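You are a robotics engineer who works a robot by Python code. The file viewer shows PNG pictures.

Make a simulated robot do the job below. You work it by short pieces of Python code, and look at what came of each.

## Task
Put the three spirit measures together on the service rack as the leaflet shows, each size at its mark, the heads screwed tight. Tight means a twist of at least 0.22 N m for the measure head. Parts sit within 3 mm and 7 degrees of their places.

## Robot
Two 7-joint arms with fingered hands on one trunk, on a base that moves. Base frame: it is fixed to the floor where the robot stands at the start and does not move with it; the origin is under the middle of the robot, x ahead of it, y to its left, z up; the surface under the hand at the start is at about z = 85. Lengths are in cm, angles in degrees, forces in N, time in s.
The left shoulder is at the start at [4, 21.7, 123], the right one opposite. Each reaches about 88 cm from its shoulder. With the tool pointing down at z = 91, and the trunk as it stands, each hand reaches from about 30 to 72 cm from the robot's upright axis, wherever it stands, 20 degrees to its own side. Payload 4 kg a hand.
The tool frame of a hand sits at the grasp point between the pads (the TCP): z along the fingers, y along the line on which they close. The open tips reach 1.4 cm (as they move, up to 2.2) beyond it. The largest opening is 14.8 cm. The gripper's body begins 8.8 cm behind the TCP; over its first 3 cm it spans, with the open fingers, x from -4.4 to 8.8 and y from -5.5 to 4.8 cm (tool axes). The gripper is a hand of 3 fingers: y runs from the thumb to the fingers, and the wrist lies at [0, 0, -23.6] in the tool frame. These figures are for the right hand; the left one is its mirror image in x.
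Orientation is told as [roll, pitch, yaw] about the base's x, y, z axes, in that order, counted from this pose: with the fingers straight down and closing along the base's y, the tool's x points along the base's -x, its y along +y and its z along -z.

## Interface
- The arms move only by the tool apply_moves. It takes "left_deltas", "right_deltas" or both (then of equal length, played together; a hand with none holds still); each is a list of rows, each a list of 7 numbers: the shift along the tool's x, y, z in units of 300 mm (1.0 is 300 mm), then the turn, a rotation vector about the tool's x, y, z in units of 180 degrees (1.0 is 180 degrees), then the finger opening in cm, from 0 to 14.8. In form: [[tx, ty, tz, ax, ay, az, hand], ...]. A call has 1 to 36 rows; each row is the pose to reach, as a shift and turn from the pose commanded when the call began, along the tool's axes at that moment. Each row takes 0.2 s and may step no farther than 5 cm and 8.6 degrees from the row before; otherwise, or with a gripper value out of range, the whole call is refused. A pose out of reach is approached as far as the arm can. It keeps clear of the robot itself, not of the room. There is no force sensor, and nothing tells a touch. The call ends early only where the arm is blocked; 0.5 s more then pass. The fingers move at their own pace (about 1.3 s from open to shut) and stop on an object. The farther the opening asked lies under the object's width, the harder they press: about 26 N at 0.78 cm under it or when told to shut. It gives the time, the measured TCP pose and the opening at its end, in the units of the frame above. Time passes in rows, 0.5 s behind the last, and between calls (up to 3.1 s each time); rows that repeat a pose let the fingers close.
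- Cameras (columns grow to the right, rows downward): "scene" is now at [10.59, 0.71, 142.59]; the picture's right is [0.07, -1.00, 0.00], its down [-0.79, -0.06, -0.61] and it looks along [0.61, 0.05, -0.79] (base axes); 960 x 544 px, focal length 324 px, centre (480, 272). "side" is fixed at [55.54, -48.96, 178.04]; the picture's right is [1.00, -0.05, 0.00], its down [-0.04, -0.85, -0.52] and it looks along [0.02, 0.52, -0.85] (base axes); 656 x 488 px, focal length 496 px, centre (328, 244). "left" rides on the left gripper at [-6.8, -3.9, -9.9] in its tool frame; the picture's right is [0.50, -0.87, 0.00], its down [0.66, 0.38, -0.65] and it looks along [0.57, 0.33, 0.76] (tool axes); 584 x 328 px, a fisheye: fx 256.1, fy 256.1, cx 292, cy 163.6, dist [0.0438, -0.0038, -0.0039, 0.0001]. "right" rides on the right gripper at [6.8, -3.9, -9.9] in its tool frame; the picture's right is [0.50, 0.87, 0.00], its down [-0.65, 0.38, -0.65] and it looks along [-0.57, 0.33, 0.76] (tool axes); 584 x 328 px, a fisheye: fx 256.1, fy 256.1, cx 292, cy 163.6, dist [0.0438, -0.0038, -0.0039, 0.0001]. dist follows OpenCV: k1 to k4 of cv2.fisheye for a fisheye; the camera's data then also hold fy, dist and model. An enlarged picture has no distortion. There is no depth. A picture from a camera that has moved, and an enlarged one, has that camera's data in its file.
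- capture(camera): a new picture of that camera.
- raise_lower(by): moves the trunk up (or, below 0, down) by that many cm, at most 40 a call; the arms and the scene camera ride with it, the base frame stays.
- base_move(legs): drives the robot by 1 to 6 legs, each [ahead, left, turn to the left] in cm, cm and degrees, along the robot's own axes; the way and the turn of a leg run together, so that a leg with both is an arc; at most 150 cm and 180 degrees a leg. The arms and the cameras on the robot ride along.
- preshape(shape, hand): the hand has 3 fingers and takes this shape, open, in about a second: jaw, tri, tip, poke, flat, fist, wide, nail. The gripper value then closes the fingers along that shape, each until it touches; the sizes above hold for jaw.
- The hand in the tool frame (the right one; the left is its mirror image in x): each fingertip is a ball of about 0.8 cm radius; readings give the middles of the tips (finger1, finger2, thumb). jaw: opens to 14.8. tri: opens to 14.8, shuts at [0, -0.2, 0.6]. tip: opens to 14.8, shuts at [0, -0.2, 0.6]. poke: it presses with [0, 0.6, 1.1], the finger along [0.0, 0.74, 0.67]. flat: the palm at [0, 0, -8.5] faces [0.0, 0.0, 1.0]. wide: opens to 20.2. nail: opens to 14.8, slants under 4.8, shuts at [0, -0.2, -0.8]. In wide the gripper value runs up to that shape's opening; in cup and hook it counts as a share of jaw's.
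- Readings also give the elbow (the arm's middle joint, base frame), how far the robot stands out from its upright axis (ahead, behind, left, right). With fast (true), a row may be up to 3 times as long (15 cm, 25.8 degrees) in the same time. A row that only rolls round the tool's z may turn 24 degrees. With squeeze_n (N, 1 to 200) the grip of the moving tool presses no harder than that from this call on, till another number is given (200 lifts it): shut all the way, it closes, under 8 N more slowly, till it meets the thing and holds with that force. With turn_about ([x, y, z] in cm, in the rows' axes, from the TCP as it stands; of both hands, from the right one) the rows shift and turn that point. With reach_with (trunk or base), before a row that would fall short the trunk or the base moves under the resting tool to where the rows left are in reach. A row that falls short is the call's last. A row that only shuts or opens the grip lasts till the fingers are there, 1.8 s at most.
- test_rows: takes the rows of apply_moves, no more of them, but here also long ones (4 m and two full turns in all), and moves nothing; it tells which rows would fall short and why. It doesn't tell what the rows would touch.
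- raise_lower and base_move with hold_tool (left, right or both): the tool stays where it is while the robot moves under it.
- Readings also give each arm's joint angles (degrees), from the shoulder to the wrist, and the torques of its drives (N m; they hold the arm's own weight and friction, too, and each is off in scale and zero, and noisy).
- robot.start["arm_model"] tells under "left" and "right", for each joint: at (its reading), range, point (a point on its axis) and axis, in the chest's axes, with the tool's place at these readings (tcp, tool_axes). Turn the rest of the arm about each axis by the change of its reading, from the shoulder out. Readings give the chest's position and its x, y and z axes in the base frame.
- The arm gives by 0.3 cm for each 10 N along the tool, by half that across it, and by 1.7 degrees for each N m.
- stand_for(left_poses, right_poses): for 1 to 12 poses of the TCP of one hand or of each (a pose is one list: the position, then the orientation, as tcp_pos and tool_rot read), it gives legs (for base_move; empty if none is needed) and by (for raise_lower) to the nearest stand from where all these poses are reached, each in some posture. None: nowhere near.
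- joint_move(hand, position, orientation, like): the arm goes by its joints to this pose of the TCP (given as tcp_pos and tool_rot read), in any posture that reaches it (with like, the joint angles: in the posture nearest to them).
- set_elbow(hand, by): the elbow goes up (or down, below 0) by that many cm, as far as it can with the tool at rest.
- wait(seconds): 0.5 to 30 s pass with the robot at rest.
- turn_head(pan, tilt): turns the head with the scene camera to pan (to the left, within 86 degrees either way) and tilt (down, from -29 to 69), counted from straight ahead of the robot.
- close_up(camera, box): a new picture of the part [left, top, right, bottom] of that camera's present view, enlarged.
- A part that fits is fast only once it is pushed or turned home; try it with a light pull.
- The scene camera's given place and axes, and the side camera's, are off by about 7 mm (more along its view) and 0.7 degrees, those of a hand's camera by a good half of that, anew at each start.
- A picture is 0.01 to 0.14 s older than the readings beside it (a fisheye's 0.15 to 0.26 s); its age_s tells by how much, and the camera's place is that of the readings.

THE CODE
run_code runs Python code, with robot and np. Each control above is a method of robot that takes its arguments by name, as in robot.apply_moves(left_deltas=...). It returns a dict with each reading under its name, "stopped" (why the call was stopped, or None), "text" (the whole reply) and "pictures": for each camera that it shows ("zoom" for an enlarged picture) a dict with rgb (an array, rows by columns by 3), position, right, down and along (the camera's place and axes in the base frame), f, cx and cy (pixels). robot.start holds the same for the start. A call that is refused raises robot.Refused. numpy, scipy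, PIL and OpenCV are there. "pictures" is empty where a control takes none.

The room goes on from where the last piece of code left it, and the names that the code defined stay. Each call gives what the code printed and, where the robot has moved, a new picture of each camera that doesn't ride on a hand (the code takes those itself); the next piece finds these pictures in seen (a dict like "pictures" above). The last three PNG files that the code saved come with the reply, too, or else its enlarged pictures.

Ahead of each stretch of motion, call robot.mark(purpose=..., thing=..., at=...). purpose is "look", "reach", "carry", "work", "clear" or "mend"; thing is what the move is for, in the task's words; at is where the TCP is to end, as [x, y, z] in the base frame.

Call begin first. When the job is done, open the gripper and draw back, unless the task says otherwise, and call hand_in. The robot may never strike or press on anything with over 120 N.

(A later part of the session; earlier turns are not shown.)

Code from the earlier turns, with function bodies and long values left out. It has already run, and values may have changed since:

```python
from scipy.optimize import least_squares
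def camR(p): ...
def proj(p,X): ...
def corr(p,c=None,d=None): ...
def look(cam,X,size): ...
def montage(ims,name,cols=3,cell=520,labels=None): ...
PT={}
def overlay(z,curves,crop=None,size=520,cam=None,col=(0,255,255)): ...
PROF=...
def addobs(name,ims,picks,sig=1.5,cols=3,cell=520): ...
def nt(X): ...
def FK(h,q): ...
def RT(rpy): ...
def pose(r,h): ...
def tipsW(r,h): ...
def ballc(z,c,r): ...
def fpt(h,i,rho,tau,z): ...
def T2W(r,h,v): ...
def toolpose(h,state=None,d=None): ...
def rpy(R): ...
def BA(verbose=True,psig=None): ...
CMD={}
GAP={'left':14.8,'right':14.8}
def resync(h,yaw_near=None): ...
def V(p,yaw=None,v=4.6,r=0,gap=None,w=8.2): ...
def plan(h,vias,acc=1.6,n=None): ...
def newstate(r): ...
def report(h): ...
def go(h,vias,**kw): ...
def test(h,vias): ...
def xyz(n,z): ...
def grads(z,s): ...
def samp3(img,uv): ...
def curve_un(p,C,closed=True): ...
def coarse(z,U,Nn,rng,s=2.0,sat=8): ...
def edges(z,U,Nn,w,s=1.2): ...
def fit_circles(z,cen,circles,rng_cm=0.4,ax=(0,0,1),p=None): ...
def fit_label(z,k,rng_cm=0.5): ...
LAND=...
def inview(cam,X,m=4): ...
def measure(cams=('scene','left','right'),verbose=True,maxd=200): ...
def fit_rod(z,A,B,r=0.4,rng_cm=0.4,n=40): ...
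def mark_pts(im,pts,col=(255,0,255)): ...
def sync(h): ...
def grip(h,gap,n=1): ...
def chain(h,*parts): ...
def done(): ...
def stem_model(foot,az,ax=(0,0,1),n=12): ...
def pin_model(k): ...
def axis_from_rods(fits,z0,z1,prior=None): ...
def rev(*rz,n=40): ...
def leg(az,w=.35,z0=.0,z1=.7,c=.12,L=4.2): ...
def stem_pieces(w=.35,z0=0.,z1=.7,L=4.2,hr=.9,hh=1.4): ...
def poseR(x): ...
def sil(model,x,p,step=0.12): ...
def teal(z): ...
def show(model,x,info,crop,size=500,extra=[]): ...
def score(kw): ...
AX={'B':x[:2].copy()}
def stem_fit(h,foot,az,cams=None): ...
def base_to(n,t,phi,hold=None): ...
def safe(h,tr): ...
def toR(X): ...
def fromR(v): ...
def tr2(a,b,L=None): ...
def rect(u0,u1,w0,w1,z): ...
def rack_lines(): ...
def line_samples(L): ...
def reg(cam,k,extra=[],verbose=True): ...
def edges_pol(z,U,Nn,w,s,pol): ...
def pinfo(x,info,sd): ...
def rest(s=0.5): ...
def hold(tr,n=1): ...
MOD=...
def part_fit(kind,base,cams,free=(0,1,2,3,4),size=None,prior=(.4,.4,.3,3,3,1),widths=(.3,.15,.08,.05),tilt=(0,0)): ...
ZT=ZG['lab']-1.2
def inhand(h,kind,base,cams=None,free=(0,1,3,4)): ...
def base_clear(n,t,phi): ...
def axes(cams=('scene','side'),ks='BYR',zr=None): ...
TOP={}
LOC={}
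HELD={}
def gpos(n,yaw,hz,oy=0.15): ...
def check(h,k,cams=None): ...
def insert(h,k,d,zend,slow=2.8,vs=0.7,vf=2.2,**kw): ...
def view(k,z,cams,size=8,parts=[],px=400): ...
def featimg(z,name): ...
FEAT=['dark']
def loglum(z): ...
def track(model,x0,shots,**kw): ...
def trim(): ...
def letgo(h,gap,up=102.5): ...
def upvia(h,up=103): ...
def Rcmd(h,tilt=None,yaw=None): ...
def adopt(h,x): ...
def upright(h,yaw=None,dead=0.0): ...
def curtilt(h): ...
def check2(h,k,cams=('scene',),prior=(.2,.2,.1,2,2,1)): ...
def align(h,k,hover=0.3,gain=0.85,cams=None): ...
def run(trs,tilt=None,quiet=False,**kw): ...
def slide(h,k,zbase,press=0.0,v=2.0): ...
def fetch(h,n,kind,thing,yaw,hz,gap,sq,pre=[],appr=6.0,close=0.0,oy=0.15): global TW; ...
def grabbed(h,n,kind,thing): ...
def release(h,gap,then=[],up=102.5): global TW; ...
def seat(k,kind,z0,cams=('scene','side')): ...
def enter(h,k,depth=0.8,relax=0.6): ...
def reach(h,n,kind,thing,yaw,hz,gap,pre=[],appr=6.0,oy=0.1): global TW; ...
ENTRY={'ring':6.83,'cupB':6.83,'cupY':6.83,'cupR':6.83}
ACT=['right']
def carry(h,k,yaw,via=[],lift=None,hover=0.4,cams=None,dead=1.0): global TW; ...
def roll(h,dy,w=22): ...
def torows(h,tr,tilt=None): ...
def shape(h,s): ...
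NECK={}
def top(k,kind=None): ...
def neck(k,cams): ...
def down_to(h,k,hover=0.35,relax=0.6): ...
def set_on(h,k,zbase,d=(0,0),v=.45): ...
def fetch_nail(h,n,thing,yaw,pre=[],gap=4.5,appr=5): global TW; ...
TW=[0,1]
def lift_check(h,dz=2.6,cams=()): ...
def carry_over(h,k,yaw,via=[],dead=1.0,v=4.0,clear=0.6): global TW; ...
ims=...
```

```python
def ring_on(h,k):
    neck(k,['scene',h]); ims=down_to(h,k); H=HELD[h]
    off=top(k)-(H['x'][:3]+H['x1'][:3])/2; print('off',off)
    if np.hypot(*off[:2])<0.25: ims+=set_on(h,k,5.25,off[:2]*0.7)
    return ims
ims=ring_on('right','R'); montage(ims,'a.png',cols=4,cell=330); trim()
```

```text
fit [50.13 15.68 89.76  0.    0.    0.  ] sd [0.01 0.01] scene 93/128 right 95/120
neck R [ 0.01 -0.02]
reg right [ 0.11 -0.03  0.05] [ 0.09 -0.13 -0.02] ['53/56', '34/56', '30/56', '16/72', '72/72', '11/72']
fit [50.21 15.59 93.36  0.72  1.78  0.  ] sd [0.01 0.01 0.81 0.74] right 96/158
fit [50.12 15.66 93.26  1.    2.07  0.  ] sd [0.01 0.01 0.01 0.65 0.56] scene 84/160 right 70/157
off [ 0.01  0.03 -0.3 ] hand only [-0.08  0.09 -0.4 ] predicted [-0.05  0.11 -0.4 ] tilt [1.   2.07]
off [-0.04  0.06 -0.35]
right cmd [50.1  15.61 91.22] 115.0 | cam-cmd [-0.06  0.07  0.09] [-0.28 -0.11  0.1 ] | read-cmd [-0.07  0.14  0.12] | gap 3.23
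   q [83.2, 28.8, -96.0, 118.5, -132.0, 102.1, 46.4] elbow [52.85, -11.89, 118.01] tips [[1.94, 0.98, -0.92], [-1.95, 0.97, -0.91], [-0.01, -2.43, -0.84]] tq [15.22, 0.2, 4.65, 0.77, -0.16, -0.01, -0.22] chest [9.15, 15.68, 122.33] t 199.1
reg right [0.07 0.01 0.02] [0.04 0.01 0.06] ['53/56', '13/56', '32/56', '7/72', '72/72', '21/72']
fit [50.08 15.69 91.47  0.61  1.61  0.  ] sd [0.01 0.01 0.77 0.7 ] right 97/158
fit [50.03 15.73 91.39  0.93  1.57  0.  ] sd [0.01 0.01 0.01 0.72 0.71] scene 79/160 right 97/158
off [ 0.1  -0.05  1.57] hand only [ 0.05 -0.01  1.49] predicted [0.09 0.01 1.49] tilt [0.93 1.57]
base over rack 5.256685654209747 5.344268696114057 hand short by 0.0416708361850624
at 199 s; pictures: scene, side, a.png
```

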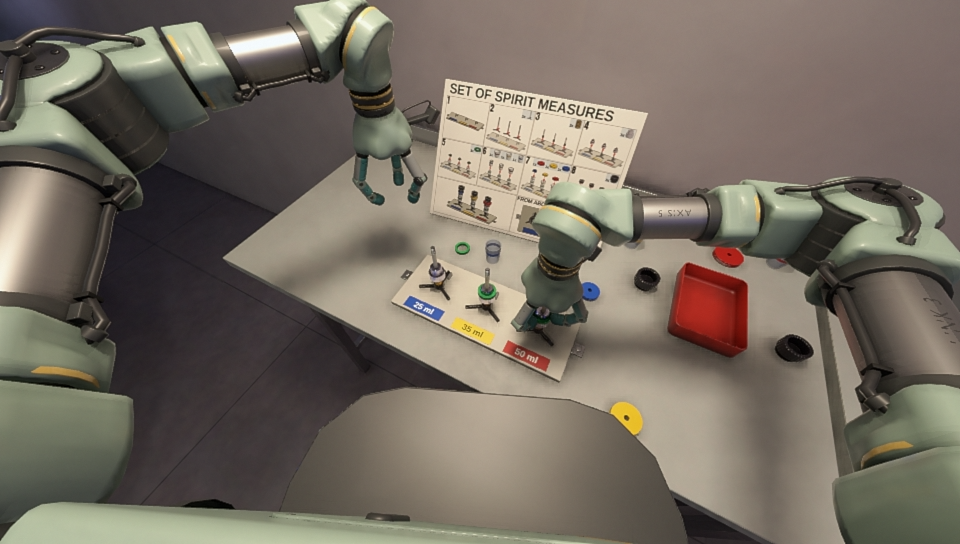

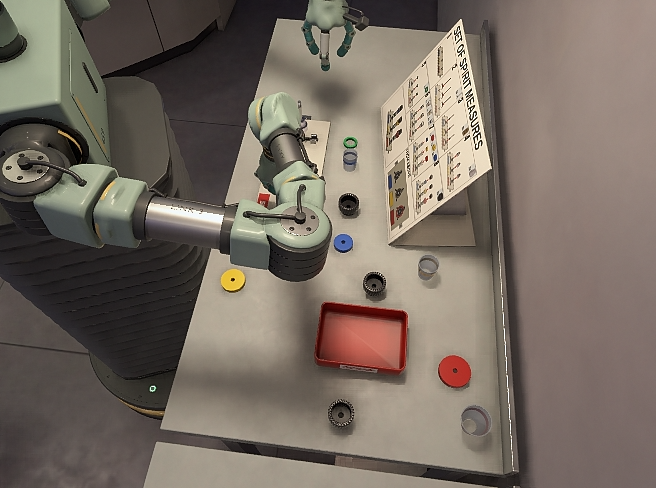

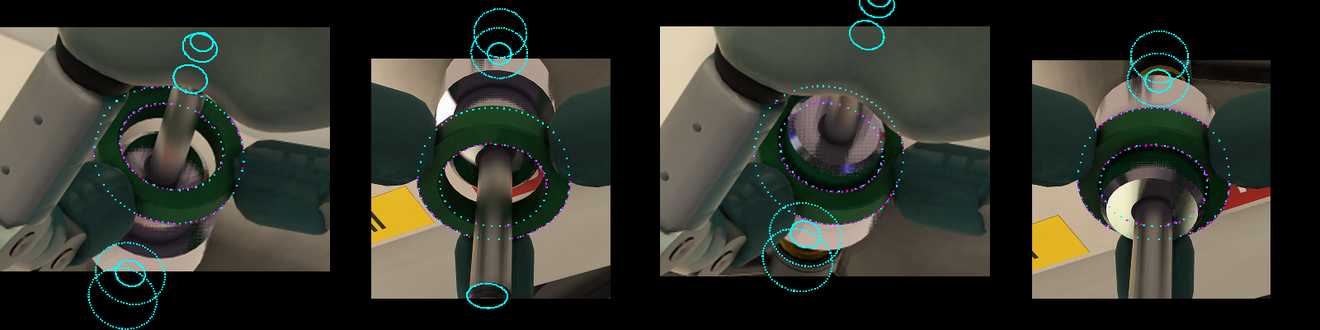

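```python
release('right',4.5,then=[V([61,-1,104],60)],up=101.5)
ims=seat('R','ring',5.23,cams=('scene',))[:1]
robot.mark(purpose='reach',thing='seal ring',at=xyz('ringL',ZT).tolist())
shape('left','nail')
ims+=fetch_nail('left','ringL','seal ring',-60,appr=8)
ims+=lift_check('left',cams=('scene',))
if HELD['left']['good']:
    p0=CMD['left']['p']; ims+=carry_over('left','B',0,via=[V(np.r_[p0[:2],100.5],-40,r=5,v=3)],dead=1.5)
montage(ims,'a.png',cols=5,cell=320); trim()
```

```text
fit [49.99 15.76 91.48 -0.05 -1.4   0.  ] sd [0.12 0.01 0.18 1.12 0.91] scene 131/161
SEAT R ring z 5.35 xy off [-0.12  0.06] tilt [-0.05 -1.4 ]
nail 14.11 [[-7.02, 4.05, 0.56], [7.01, 4.12, 0.49], [-0.05, -8.14, 0.63]]
left cmd [66.22 36.35 84.77] -60.0 | cam-cmd [-0.2  -0.02  0.12] [ 0.03 -0.19 -0.08] | read-cmd [-0.05 -0.08  0.11] | gap 4.39
   q [82.0, 10.5, -103.2, 57.1, -114.1, 86.8, -140.6] elbow [42.35, 48.97, 116.74] tips [[-2.6, 1.54, -0.92], [2.51, 1.53, -0.94], [-0.04, -3.01, -0.77]] tq [19.93, -0.74, 3.56, 0.87, -0.08, -0.13, -0.04] chest [9.19, 15.5, 122.34] t 208.4
tips z -0.8766666666666666
left cmd [66.22 36.35 84.57] -60.0 | cam-cmd [-0.13  0.1   0.27] [ 0.13 -0.3  -0.04] | read-cmd [-0.09  0.02  0.39] | gap 4.36
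   q [82.0, 10.5, -103.2, 56.9, -114.1, 86.8, -140.8] elbow [42.35, 48.97, 116.74] tips [[-2.58, 1.47, -0.83], [2.65, 1.56, -0.88], [-0.04, -3.01, -0.77]] tq [17.91, -1.27, 2.35, 1.14, 0.14, -0.11, 0.0] chest [9.05, 15.53, 122.33] t 209.4
tips z -0.8266666666666667
Traceback (most recent call last):
  File "code83", line 6, in <module>
    ims+=fetch_nail('left','ringL','seal ring',-60,appr=8)
         ~~~~~~~~~~^^^^^^^^^^^^^^^^^^^^^^^^^^^^^^^^^^^^^^^
  File "code79", line 13, in fetch_nail
    if tz>-0.86: raise RuntimeError('no touch')
                 ^^^^^^^^^^^^^^^^^^^^^^^^^^^^^^
RuntimeError: no touch
at 209 s; pictures: scene, side, 1009_zoom.png
```

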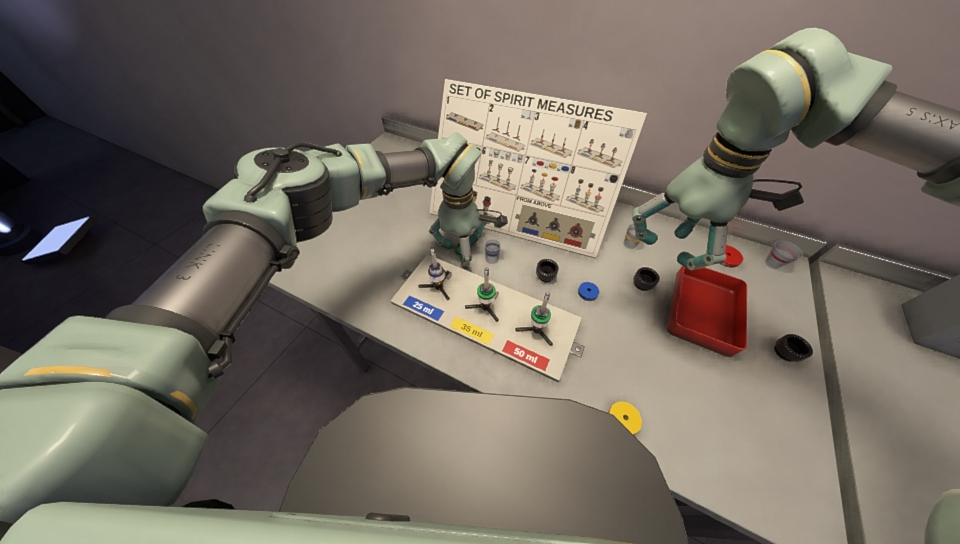

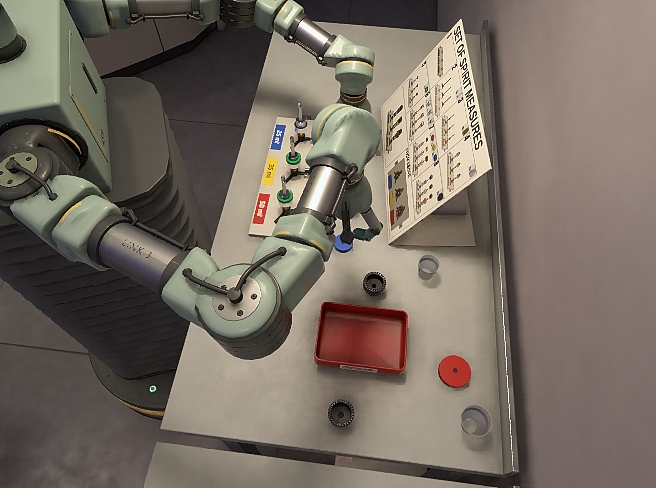

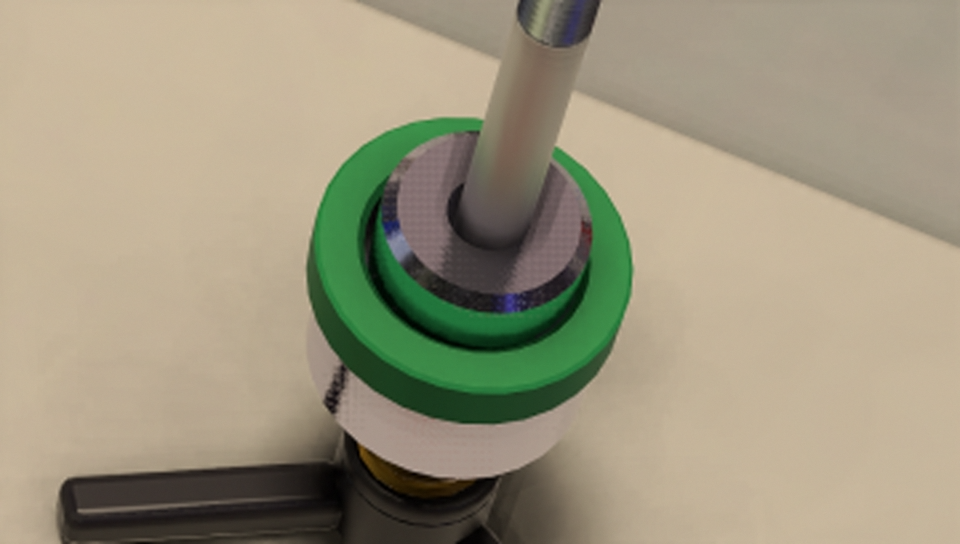

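```python
import inspect
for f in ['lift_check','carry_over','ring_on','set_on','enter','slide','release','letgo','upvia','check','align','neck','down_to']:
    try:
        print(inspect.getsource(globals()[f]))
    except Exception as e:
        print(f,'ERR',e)
print(HELD, CMD, GAP)
```

```text
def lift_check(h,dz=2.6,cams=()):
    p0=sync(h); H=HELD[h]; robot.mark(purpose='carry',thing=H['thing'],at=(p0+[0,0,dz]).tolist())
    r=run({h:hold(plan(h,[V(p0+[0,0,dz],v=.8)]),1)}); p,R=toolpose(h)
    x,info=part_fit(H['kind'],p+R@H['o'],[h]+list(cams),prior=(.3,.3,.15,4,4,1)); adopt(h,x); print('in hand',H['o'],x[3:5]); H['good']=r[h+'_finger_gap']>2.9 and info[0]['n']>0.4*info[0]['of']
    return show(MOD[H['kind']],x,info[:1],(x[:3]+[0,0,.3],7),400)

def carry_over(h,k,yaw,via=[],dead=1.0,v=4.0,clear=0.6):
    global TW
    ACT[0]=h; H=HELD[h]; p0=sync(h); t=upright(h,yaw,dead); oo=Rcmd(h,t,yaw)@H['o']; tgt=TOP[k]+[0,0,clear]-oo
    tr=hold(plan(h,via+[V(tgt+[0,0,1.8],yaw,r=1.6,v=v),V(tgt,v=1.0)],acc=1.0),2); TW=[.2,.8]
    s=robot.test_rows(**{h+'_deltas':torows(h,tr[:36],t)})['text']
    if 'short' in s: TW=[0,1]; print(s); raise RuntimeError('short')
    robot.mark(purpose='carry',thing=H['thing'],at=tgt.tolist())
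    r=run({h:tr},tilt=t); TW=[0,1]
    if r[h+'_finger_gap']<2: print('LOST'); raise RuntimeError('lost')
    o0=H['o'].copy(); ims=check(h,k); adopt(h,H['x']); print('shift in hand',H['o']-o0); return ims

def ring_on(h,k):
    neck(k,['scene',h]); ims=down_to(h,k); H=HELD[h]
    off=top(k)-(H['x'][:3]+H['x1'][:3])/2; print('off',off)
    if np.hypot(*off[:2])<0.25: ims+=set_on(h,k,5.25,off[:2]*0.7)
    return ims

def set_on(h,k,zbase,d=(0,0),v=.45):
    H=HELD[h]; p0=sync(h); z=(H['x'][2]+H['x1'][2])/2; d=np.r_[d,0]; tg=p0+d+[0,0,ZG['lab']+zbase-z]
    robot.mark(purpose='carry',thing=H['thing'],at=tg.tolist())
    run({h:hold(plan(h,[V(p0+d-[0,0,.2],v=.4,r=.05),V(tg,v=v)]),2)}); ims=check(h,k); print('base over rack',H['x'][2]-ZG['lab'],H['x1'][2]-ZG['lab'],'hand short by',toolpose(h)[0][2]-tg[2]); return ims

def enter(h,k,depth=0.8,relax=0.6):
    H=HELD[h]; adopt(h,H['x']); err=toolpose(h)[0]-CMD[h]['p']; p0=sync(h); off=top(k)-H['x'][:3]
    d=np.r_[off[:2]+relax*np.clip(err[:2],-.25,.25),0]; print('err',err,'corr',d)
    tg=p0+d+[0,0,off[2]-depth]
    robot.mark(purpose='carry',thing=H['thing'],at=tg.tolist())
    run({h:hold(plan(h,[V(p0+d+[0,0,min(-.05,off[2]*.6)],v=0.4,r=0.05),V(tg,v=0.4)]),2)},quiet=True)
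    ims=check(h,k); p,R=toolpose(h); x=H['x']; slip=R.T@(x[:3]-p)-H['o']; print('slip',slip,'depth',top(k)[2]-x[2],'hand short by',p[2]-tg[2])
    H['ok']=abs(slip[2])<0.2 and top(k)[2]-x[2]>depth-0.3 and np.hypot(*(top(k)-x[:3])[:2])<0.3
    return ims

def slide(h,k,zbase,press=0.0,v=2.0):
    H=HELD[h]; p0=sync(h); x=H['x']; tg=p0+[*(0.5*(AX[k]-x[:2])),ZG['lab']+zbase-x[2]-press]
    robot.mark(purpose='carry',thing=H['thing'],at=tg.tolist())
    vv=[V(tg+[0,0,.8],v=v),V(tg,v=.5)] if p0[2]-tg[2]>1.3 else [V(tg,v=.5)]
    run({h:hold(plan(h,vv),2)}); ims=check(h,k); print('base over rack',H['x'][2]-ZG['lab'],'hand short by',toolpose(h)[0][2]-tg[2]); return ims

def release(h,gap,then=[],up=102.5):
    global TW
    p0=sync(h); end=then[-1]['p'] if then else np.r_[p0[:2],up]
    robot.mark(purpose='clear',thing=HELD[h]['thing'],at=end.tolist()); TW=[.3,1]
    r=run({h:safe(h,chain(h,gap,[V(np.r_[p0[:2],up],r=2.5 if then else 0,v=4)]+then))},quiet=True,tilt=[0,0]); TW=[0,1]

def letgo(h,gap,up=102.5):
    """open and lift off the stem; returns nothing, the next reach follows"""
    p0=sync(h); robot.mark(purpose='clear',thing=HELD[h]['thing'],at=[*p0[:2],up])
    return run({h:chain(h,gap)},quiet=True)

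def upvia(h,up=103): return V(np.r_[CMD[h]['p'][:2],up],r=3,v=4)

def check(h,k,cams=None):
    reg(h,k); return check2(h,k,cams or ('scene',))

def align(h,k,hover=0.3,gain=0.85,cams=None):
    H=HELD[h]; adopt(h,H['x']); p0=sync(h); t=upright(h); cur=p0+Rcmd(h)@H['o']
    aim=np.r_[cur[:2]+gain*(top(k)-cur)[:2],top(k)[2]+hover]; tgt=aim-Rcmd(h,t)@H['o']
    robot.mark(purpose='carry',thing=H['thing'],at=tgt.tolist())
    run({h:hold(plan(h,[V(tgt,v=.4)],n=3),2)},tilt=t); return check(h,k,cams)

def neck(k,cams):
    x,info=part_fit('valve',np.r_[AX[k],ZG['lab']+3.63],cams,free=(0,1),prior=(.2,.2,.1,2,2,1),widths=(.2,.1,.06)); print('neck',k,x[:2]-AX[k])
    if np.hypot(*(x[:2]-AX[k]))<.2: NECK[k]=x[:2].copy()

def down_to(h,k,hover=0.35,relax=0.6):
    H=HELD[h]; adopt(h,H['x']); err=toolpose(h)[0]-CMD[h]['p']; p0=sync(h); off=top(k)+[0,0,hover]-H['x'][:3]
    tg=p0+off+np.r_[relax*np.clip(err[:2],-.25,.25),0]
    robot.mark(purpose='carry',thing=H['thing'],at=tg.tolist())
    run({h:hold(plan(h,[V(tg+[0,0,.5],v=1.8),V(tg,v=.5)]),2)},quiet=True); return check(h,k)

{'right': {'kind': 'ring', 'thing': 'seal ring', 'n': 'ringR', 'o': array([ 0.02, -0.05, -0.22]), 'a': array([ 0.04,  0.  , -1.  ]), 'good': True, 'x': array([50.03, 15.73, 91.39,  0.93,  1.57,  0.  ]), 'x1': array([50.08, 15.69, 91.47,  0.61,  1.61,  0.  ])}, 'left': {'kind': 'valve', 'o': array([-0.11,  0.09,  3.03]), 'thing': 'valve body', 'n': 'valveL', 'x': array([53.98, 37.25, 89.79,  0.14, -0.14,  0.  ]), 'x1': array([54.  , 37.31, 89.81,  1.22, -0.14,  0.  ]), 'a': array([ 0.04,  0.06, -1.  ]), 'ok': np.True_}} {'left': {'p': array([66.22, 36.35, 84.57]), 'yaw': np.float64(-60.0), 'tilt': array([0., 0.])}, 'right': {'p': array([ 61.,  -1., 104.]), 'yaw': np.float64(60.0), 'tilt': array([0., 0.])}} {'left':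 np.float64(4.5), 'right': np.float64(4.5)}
at 209 s; pictures: none, as the robot has not moved
```

```python
robot.mark(purpose='reach',thing='seal ring',at=CMD['left']['p'].tolist())
r=run({'left':chain('left',0.0)},squeeze_n=5)
HELD['left']=dict(kind='ring',thing='seal ring',n='ringL',o=np.array([0,-.1,-.2]))
ims=lift_check('left',cams=('scene',)); print(HELD['left'])
montage(ims) if isinstance(ims,list) else None
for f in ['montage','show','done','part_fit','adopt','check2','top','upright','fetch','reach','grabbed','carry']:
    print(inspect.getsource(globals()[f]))
```

```text
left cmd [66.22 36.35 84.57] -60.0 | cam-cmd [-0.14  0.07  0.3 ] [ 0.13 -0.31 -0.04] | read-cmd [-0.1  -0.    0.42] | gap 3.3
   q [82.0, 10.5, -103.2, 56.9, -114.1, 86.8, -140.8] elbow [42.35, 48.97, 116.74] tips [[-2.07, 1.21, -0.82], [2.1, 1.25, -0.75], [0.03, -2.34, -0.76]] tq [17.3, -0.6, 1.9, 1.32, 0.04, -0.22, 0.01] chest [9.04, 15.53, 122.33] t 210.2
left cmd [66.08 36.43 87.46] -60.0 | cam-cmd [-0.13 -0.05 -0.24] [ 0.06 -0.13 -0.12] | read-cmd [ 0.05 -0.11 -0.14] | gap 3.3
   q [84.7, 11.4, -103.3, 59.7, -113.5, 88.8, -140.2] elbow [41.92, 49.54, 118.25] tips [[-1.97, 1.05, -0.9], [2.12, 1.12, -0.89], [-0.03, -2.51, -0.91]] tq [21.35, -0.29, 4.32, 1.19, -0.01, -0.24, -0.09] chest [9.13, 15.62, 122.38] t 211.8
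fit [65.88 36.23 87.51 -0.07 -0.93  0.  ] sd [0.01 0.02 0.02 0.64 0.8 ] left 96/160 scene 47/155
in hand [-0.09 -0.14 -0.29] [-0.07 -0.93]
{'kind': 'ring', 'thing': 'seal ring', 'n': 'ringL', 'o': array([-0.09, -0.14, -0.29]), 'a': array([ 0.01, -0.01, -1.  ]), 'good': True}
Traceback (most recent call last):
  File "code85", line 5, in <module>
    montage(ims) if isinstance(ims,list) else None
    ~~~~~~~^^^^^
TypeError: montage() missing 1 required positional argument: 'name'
at 212 s; pictures: scene, side, 1022_zoom.png, 1024_zoom.png
```

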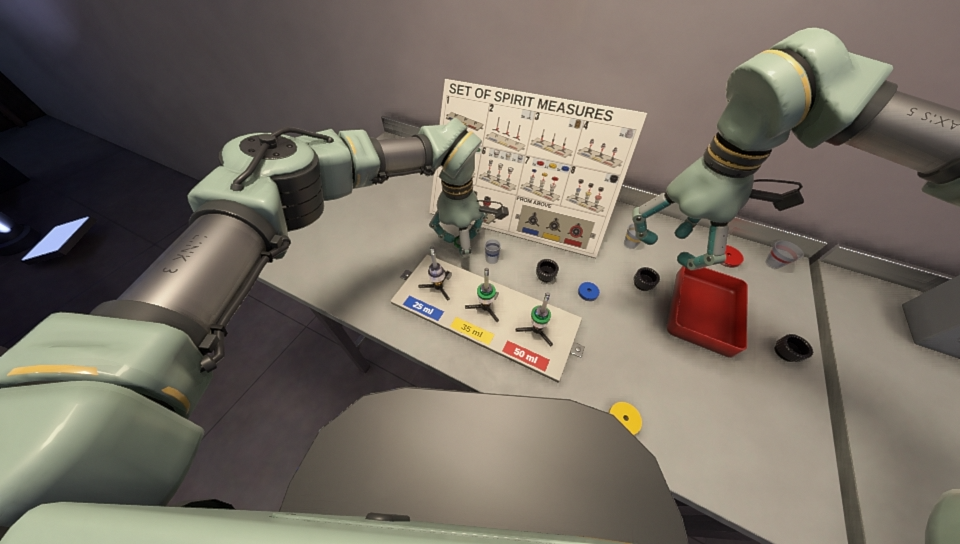

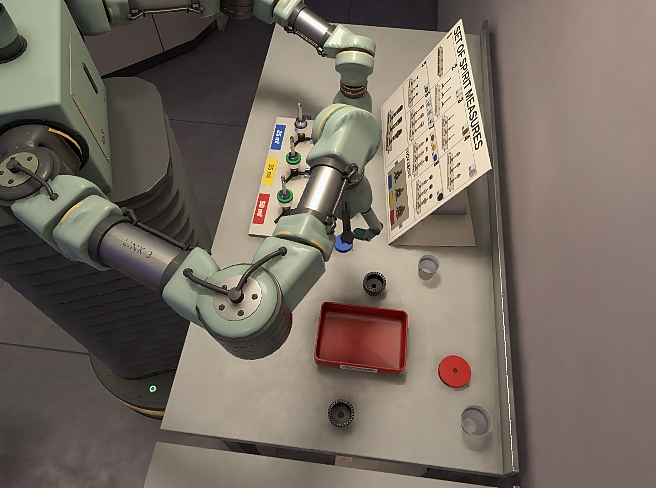

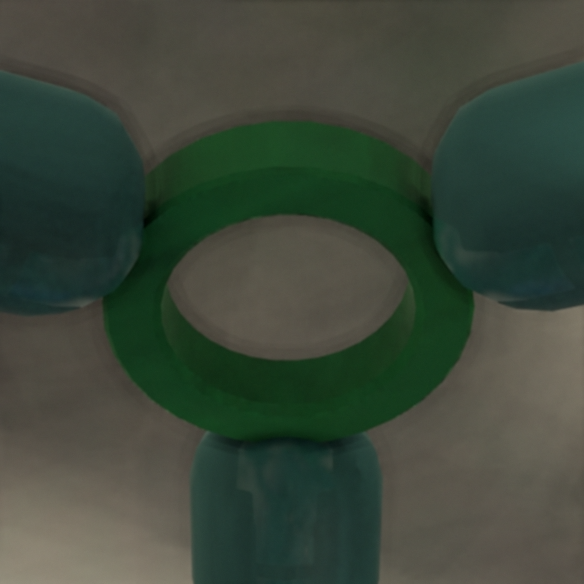

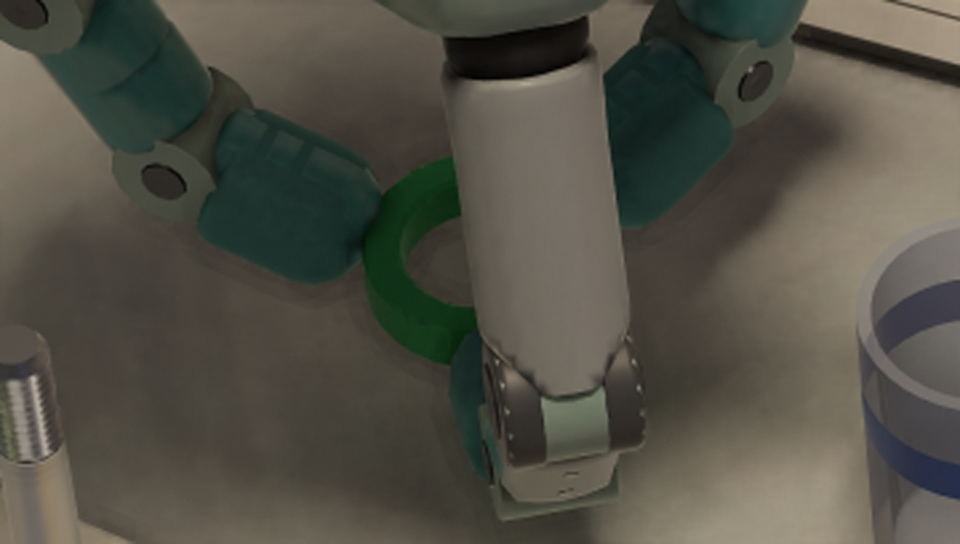

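```python
print(ENTRY,TOP,NECK,AX)
done()
```

```text
{'ring': 6.83, 'cupB': 6.83, 'cupY': 6.83, 'cupR': 6.83} {'B': array([54.  , 37.27, 98.54]), 'Y': array([52.08, 26.48, 98.54]), 'R': array([50.11, 15.68, 98.54])} {'Y': array([52.13, 26.46]), 'R': array([50.13, 15.68])} {'B': array([53.99, 37.25]), 'R': array([50.12, 15.7 ]), 'Y': array([52.07, 26.47])}
at 212 s; pictures: z.png
```

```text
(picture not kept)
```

```python
p0=CMD['left']['p']
ims=carry_over('left','B',0,via=[V(np.r_[p0[:2],100.5],-40,r=5,v=3)],dead=1.5)
montage(ims,'a.png')
```

```text
left cmd [53.91 37.4  98.85] 0.0 | cam-cmd [ 0.06  0.01 -0.1 ] [-0.01 -0.01  0.12] | read-cmd [ 0.09 -0.02 -0.08] | gap 3.34
   q [92.2, 29.4, -93.1, 101.9, -122.4, 106.0, -63.8] elbow [36.69, 59.84, 123.54] tips [[-2.06, 0.98, -0.89], [2.05, 1.15, -0.88], [-0.03, -2.51, -0.91]] tq [18.16, -0.66, 5.61, 0.6, 0.08, -0.26, -0.07] chest [9.15, 15.68, 122.48] t 215.2
reg left [ 0.    0.04 -0.05] [ 0.12 -0.02 -0.08] ['37/56', '40/56', '42/72', '61/72', '63/72']
fit [54.03 37.11 99.1   0.56  1.23  0.  ] sd [0.01 0.01 0.84 0.72] left 103/157
fit [53.9  37.2  98.92  1.69  1.22  0.  ] sd [0.01 0.01 0.01 0.58 0.52] scene 76/156 left 85/157
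off [ 0.09  0.05 -5.96] hand only [-0.04  0.14 -6.14] predicted [-0.07  0.11 -6.14] tilt [1.69 1.22]
shift in hand [0.16 0.06 0.17]
at 215 s; pictures: scene, side, a.png
```

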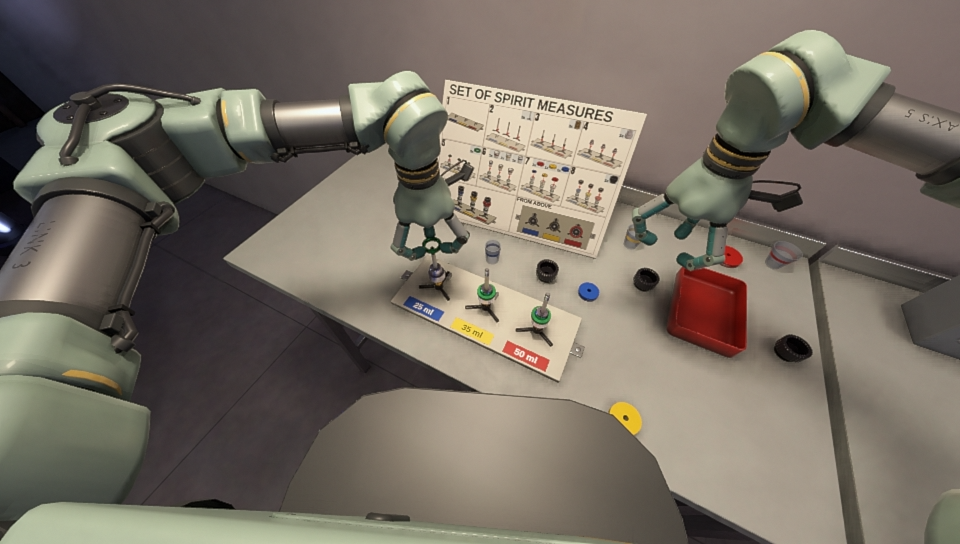

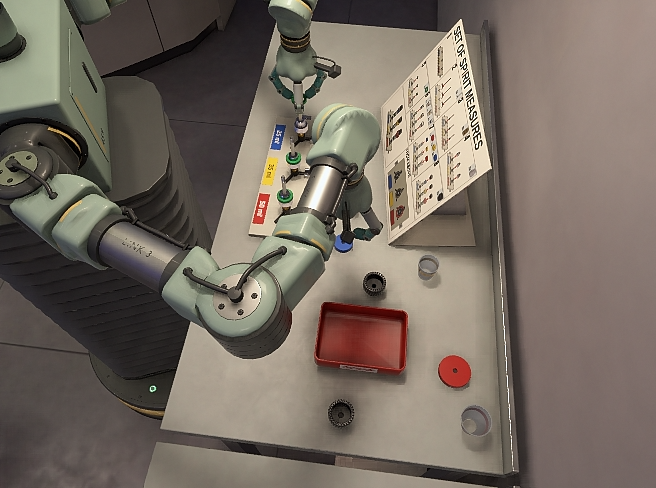

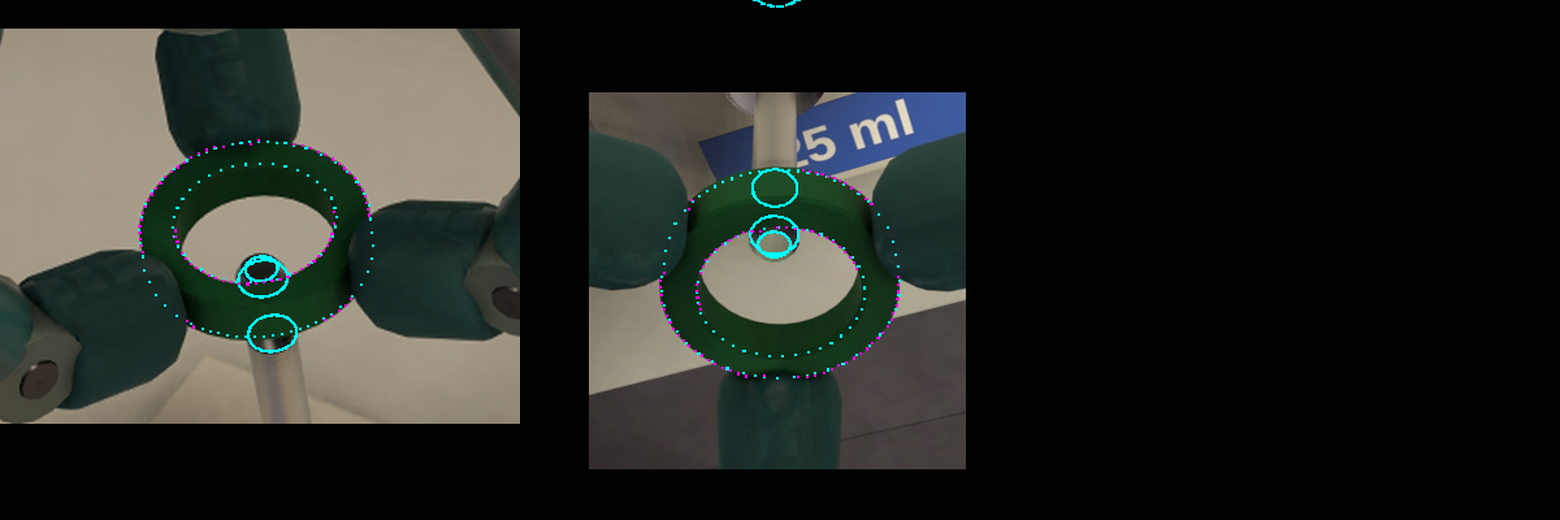

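```python
ims=ring_on('left','B'); montage(ims,'a.png',cols=4,cell=400)
```

```text
fit [54.01 37.3  89.76  0.    0.    0.  ] sd [0.01 0.01] scene 84/129 left 98/121
neck B [0.02 0.04]
reg left [ 0.02  0.11 -0.05] [ 0.15  0.01 -0.14] ['36/56', '47/56', '32/56', '8/72', '38/72', '37/72']
fit [54.15 37.38 93.32  2.57  1.86  0.  ] sd [0.01 0.01 0.87 0.73] left 96/158
fit [54.16 37.37 93.32  2.6   0.79  0.  ] sd [0.01 0.01 0.01 0.66 0.51] scene 89/154 left 88/158
off [-0.15 -0.07 -0.35] hand only [-0.15 -0.08 -0.36] predicted [-0.13 -0.08 -0.36] tilt [2.6  0.79]
off [-0.15 -0.08 -0.36]
left cmd [54.11 37.39 91.27] 0.0 | cam-cmd [-0.1   0.18  0.05] [ 0.05 -0.06  0.15] | read-cmd [0.05 0.14 0.15] | gap 3.34
   q [84.6, 28.9, -95.7, 99.9, -126.9, 99.2, -61.3] elbow [37.07, 59.53, 119.16] tips [[-2.06, 0.98, -0.89], [2.05, 1.15, -0.88], [-0.03, -2.51, -0.91]] tq [18.33, -1.42, 6.35, 1.94, -0.09, -0.23, 0.08] chest [9.15, 15.68, 122.48] t 218.7
reg left [0.04 0.11 0.06] [ 0.14 -0.09 -0.13] ['38/56', '50/56', '28/39', '25/72', '23/72', '41/72']
fit [54.03 37.29 91.46  1.92  2.21  0.  ] sd [0.01 0.01 0.8  0.76] left 106/157
fit [54.06 37.28 91.48  1.99  0.84  0.  ] sd [0.01 0.01 0.01 0.57 0.6 ] scene 101/154 left 102/157
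off [-0.05  0.01  1.48] hand only [-0.02  0.01  1.5 ] predicted [0.01 0.01 1.5 ] tilt [1.99 0.84]
base over rack 5.35084730968218 5.333425984267137 hand short by 0.08030871492304925
at 219 s; pictures: scene, side, a.png
```

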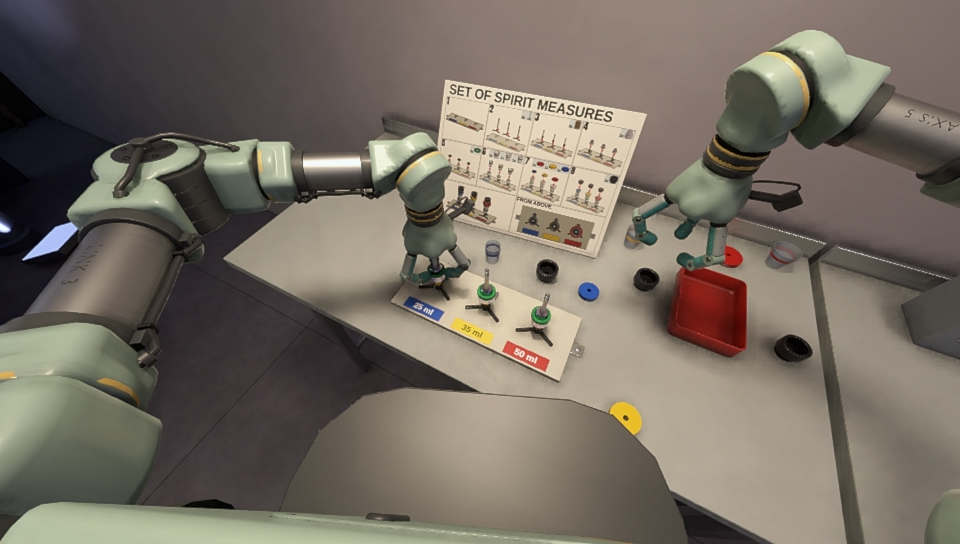

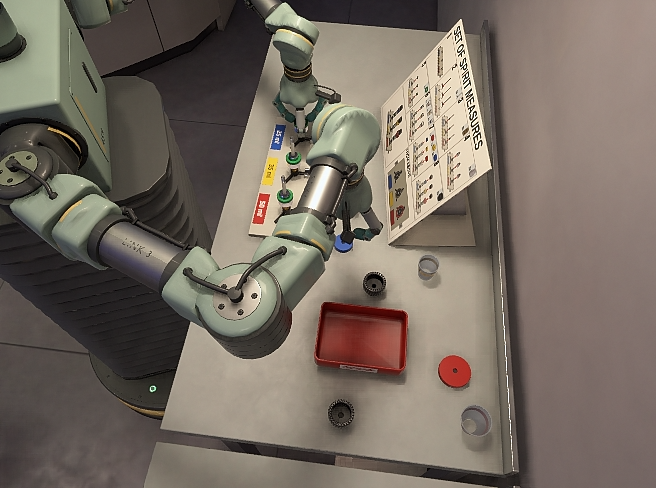

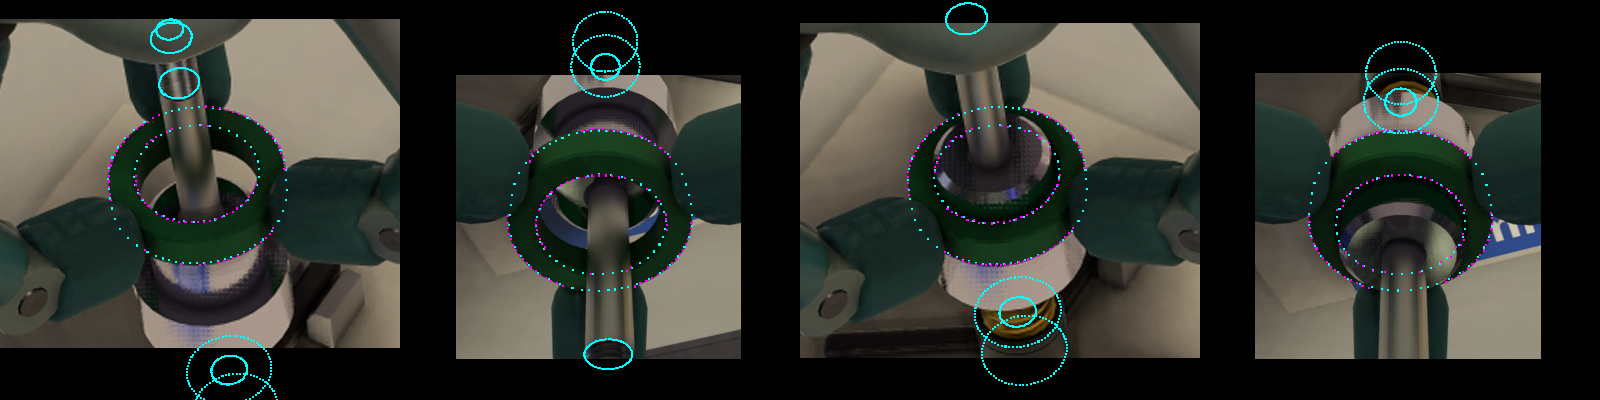

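```python
print({k:v for k,v in PT.items()}); print(PROF); print({k:(v['c'],v['h'],v.get('feat')) for k,v in MOD.items()})
done()
```

```text
{'discB': array([62.32,  6.96, 86.01]), 'discR': array([ 81.45, -22.47,  86.01]), 'discY': array([38.68, -1.07, 86.01]), 'labB00': array([46.2 , 34.41, 86.13]), 'labB01': array([47.68, 42.7 , 86.13]), 'labB10': array([48.67, 33.98, 86.13]), 'labB11': array([50.15, 42.26, 86.13]), 'labR00': array([42.35, 12.74, 86.13]), 'labR01': array([43.83, 21.03, 86.13]), 'labR10': array([44.83, 12.3 , 86.13]), 'labR11': array([46.3 , 20.59, 86.13]), 'labY00': array([44.28, 23.57, 86.13]), 'labY01': array([45.75, 31.86, 86.13]), 'labY10': array([46.75, 23.14, 86.13]), 'labY11': array([48.22, 31.42, 86.13]), 'pinB': array([53.95, 37.3 , 87.24]), 'pinR': array([50.09, 15.65, 87.24]), 'pinY': array([52.02, 26.48, 87.24]), 'ringL': array([66.12, 36.3 , 85.68]), 'ringM': array([59.56, -2.32, 85.68]), 'ringR': array([ 34.44, -25.94,  85.68]), 'stem1top': array([48.94, -4.11, 97.29]), 'stem2top': array([ 46.1 , -19.73,  97.29]), 'stem3top': array([83.43, -9.47, 97.29]), 'valveB': array([ 72.11, -28.34,  88.13]), 'valveF': array([37.5 , -9.84, 88.13]), 'valveL': array([69.28, 48.17, 88.13]), 'cupB': array([65.36, 28.82, 89.68]), 'headL': array([64.17, 16.32, 88.05]), 'springL': array([43.6 , 45.2 , 86.87]), 'cupR': array([ 82.53, -32.29,  89.68]), 'cupY': array([79.21, -1.27, 89.68]), 'headM': array([67.93, -3.99, 88.05]), 'headR': array([ 59.35, -29.44,  88.05]), 'springB': array([87.04, -3.43, 86.87]), 'springF': array([ 34.27, -15.36,  86.87])}
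{'discB': [(2.05, 1.0), (2.05, 0), (0.43, 1.0)], 'discY': [(2.5, 1.1), (2.5, 0), (0.45, 1.1)], 'discR': [(2.85, 1.0), (2.85, 0), (0.43, 1.0)], 'ring': [(1.75, 0.7), (1.75, 0), (1.2, 0.7)], 'valve': [(1.6, 0), (1.6, 1.6), (1.13, 1.6), (1.13, 3.0), (0.44, 3.2)], 'stem': [(0.25, 12.33), (0.38, 12.1), (0.38, 10.8), (0.38, 1.4), (0.9, 1.4), (0.9, 0)], 'spring': [(0.77, 0), (0.77, 2.0), (0.6, 2.0)], 'head': [(2.32, 3.2), (1.75, 3.2), (2.32, 1.1), (1.7, 0), (0.45, 1.2)], 'cupB': [(1.45, 0), (1.82, 4.73)], 'cupY': [(1.45, 0), (2.2, 4.73)], 'cupR': [(1.45, 0), (2.7, 4.73)]}
{'spring': ([], 2.0, 'gold'), 'valve': ([(0.46, 3.2)], 3.2, None), 'ring': ([(1.23, 0.7)], 0.7, 'green')}
at 219 s; pictures: z.png
```

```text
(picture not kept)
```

```python
ims=[]
for n in ['cupB','cupY','cupR']:
    X=np.r_[PT[n][:2],ZT+2.4]
    for c in ['scene','side']:
        z=look(c,X,9); ims.append(overlay(z,[],crop=(X,8),size=520))
montage([ims[i] for i in (0,2,4,1,3,5)],'a.png')
```

```text
at 219 s; pictures: a.png
```

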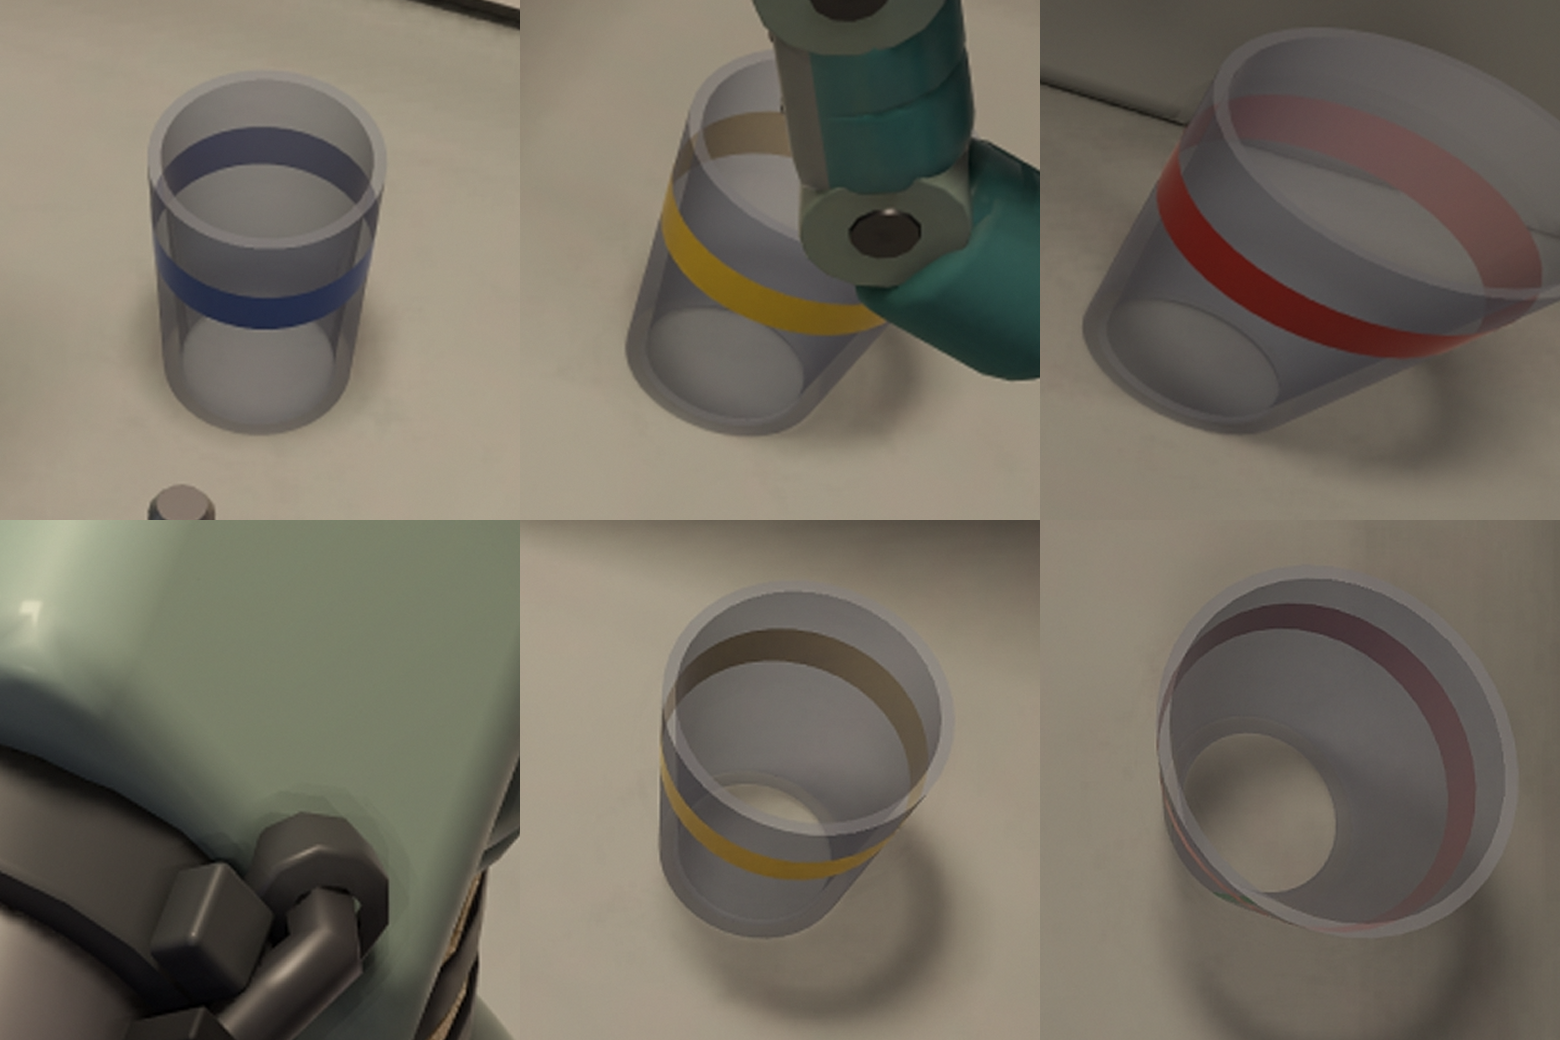

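```python
def cupmodel(r0,r1,h,z1=3.0,z2=3.7,w=0.18,**kw):
    rr=lambda z:r0+(r1-r0)*z/h
    return dict(p=[rev((r0,0),(r1,h),n=48)],c=[(r1-w,h),(rr(z1),z1),(rr(z2),z2)],h=h,**kw)
def shapefit(mk,par,x,shots,sig,widths=(.2,.1,.06,.04),freex=(0,1),feat='dark',psig=None):
    """fit shape parameters and place; mk(par)-> model with same topology"""
    FEAT[0]=feat
    for z in shots: z.pop('gc',None)
    par=np.array(par,float); p0=par.copy(); x=np.array(x,float); fx=list(freex); sig=np.array(sig,float)
    for w in widths:
      for rep in range(2):
        data=[]; m=mk(par)
        for z in shots:
            p=corr(z); Q,Nn=sil(m,x,p); X=Q@poseR(x).T+x[:3]; U=proj(p,X); sc=p['f']/((X-p['position'])@camR(p)[2]); H,W=z['rgb'].shape[:2]
            ok=(U[:,0]>4)&(U[:,0]<W-4)&(U[:,1]>4)&(U[:,1]<H-4); Q,Nn,U,sc=Q[ok],Nn[ok],U[ok],sc[ok]; pxcm=np.median(sc)
            off,b,ok=edges(z,U,Nn,max(2,w*pxcm),s=max(1,.012*pxcm,.1*w*pxcm)); E=U+Nn*off[:,None]; Ei=np.clip(E.astype(int),0,[W-1,H-1]); ok&=teal(z)[Ei[:,1],Ei[:,0]]==0
            data.append((p,Q[ok],Nn[ok],E[ok],sc[ok],z,len(Q)))
        # derivative of each point by the parameters: through the profile
        def prof_of(m):
            P=[]
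            for A in m['p']:
                rz=np.unique(np.round(np.c_[np.hypot(A[:,0],A[:,1]),A[:,2]],7),axis=0,return_index=True); P.append(rz[0][np.argsort(rz[1])])
            return P+[np.array([c]) for c in m['c']]
        P0=prof_of(m)
        def param_pts(Q):
            r=np.hypot(Q[:,0],Q[:,1]); rz=np.c_[r,Q[:,2]]; best=np.full(len(Q),1e9); idx=np.zeros((len(Q),3),int); tt=np.zeros(len(Q))
            for g in range(len(P0))[::-1]:
                A=P0[g]
                for i in range(len(A)):
                    for j in range(i,len(A)):
                        d=A[j]-A[i]; t=np.clip(((rz-A[i])@d)/(d@d+1e-12),0,1); e=np.linalg.norm(rz-A[i]-t[:,None]*d,axis=1)+(1e-4 if len(A)>1 else 0)
                        b=e<best-1e-6; best[b]=e[b]; idx[b]=[g,i,j]; tt[b]=t[b]
            return idx,tt,Q[:,:2]/r[:,None]
        PP=[param_pts(d[1]) for d in data]; f=max(.012,w/3)
        def res(y,pr=True):
            xx=x.copy(); xx[fx]=y[:len(fx)]; pa=y[len(fx):]; P=prof_of(mk(pa)); R=poseR(xx); e=[]
            for (p,Q,Nn,E,sc,_,_),(idx,tt,u) in zip(data,PP):
                a=np.array([P[g][i] for g,i,j in idx]); b=np.array([P[g][j] for g,i,j in idx]); rz=a+(b-a)*tt[:,None]
                e.append(((proj(p,np.c_[u*rz[:,:1],rz[:,1]]@R.T+xx[:3])-E)*Nn).sum(1)/sc)
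            e=np.concatenate(e)
            return np.r_[np.sign(e)*f*np.sqrt(np.log1p((e/f)**2)),0.04*(pa-p0)/sig] if pr else e
        y=least_squares(res,np.r_[x[fx],par],diff_step=None,x_scale=0.1,jac=lambda y:np.stack([(res(y+1e-3*np.eye(len(y))[i])-res(y-1e-3*np.eye(len(y))[i]))/2e-3 for i in range(len(y))],1)).x
        x[fx]=y[:len(fx)]; par=y[len(fx):]
    e=res(y,False); k=0; info=[]
    for p,Q,Nn,E,sc,z,n in data:
        ee=e[k:k+len(Q)]; k+=len(Q); inl=np.abs(ee)<.03; info.append(dict(z=z,pts=E[inl],n=int(inl.sum()),of=n))
    print('x',x,'par',par,[(i['z']['cam'],i['n'],i['of']) for i in info]); return par,x,info
ims=[]; CUP={}
for n,r1,cams in [('cupB',1.82,['scene']),('cupY',2.2,['scene','side']),('cupR',2.7,['scene','side'])]:
    X=np.r_[PT[n][:2],ZT+2.4]; sh=[look(c,X,9) for c in cams]
    par,x,info=shapefit(lambda q:cupmodel(*q),[1.45,r1,4.73,3.0,3.7,.18],[*PT[n][:2],ZT,0,0,0],sh,[.1,.2,.2,.3,.3,.05],widths=(.25,.15,.08,.05,.04))
    CUP[n]=(par,x); ims+=show(cupmodel(*par),x,info,(X,8),520)
montage(ims,'a.png')
```

```text
x [65.3  28.77 84.97  0.    0.    0.  ] par [1.47 1.8  4.68 2.82 3.61 0.11] [('scene', 331, 409)]
x [79.22 -1.29 84.97  0.    0.    0.  ] par [1.49 2.18 4.57 2.77 3.57 0.08] [('scene', 221, 479), ('side', 357, 461)]
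x [ 82.47 -32.3   84.97   0.     0.     0.  ] par [1.5  2.7  4.77 2.78 3.58 0.2 ] [('scene', 534, 571), ('side', 500, 528)]
at 219 s; pictures: a.png
```

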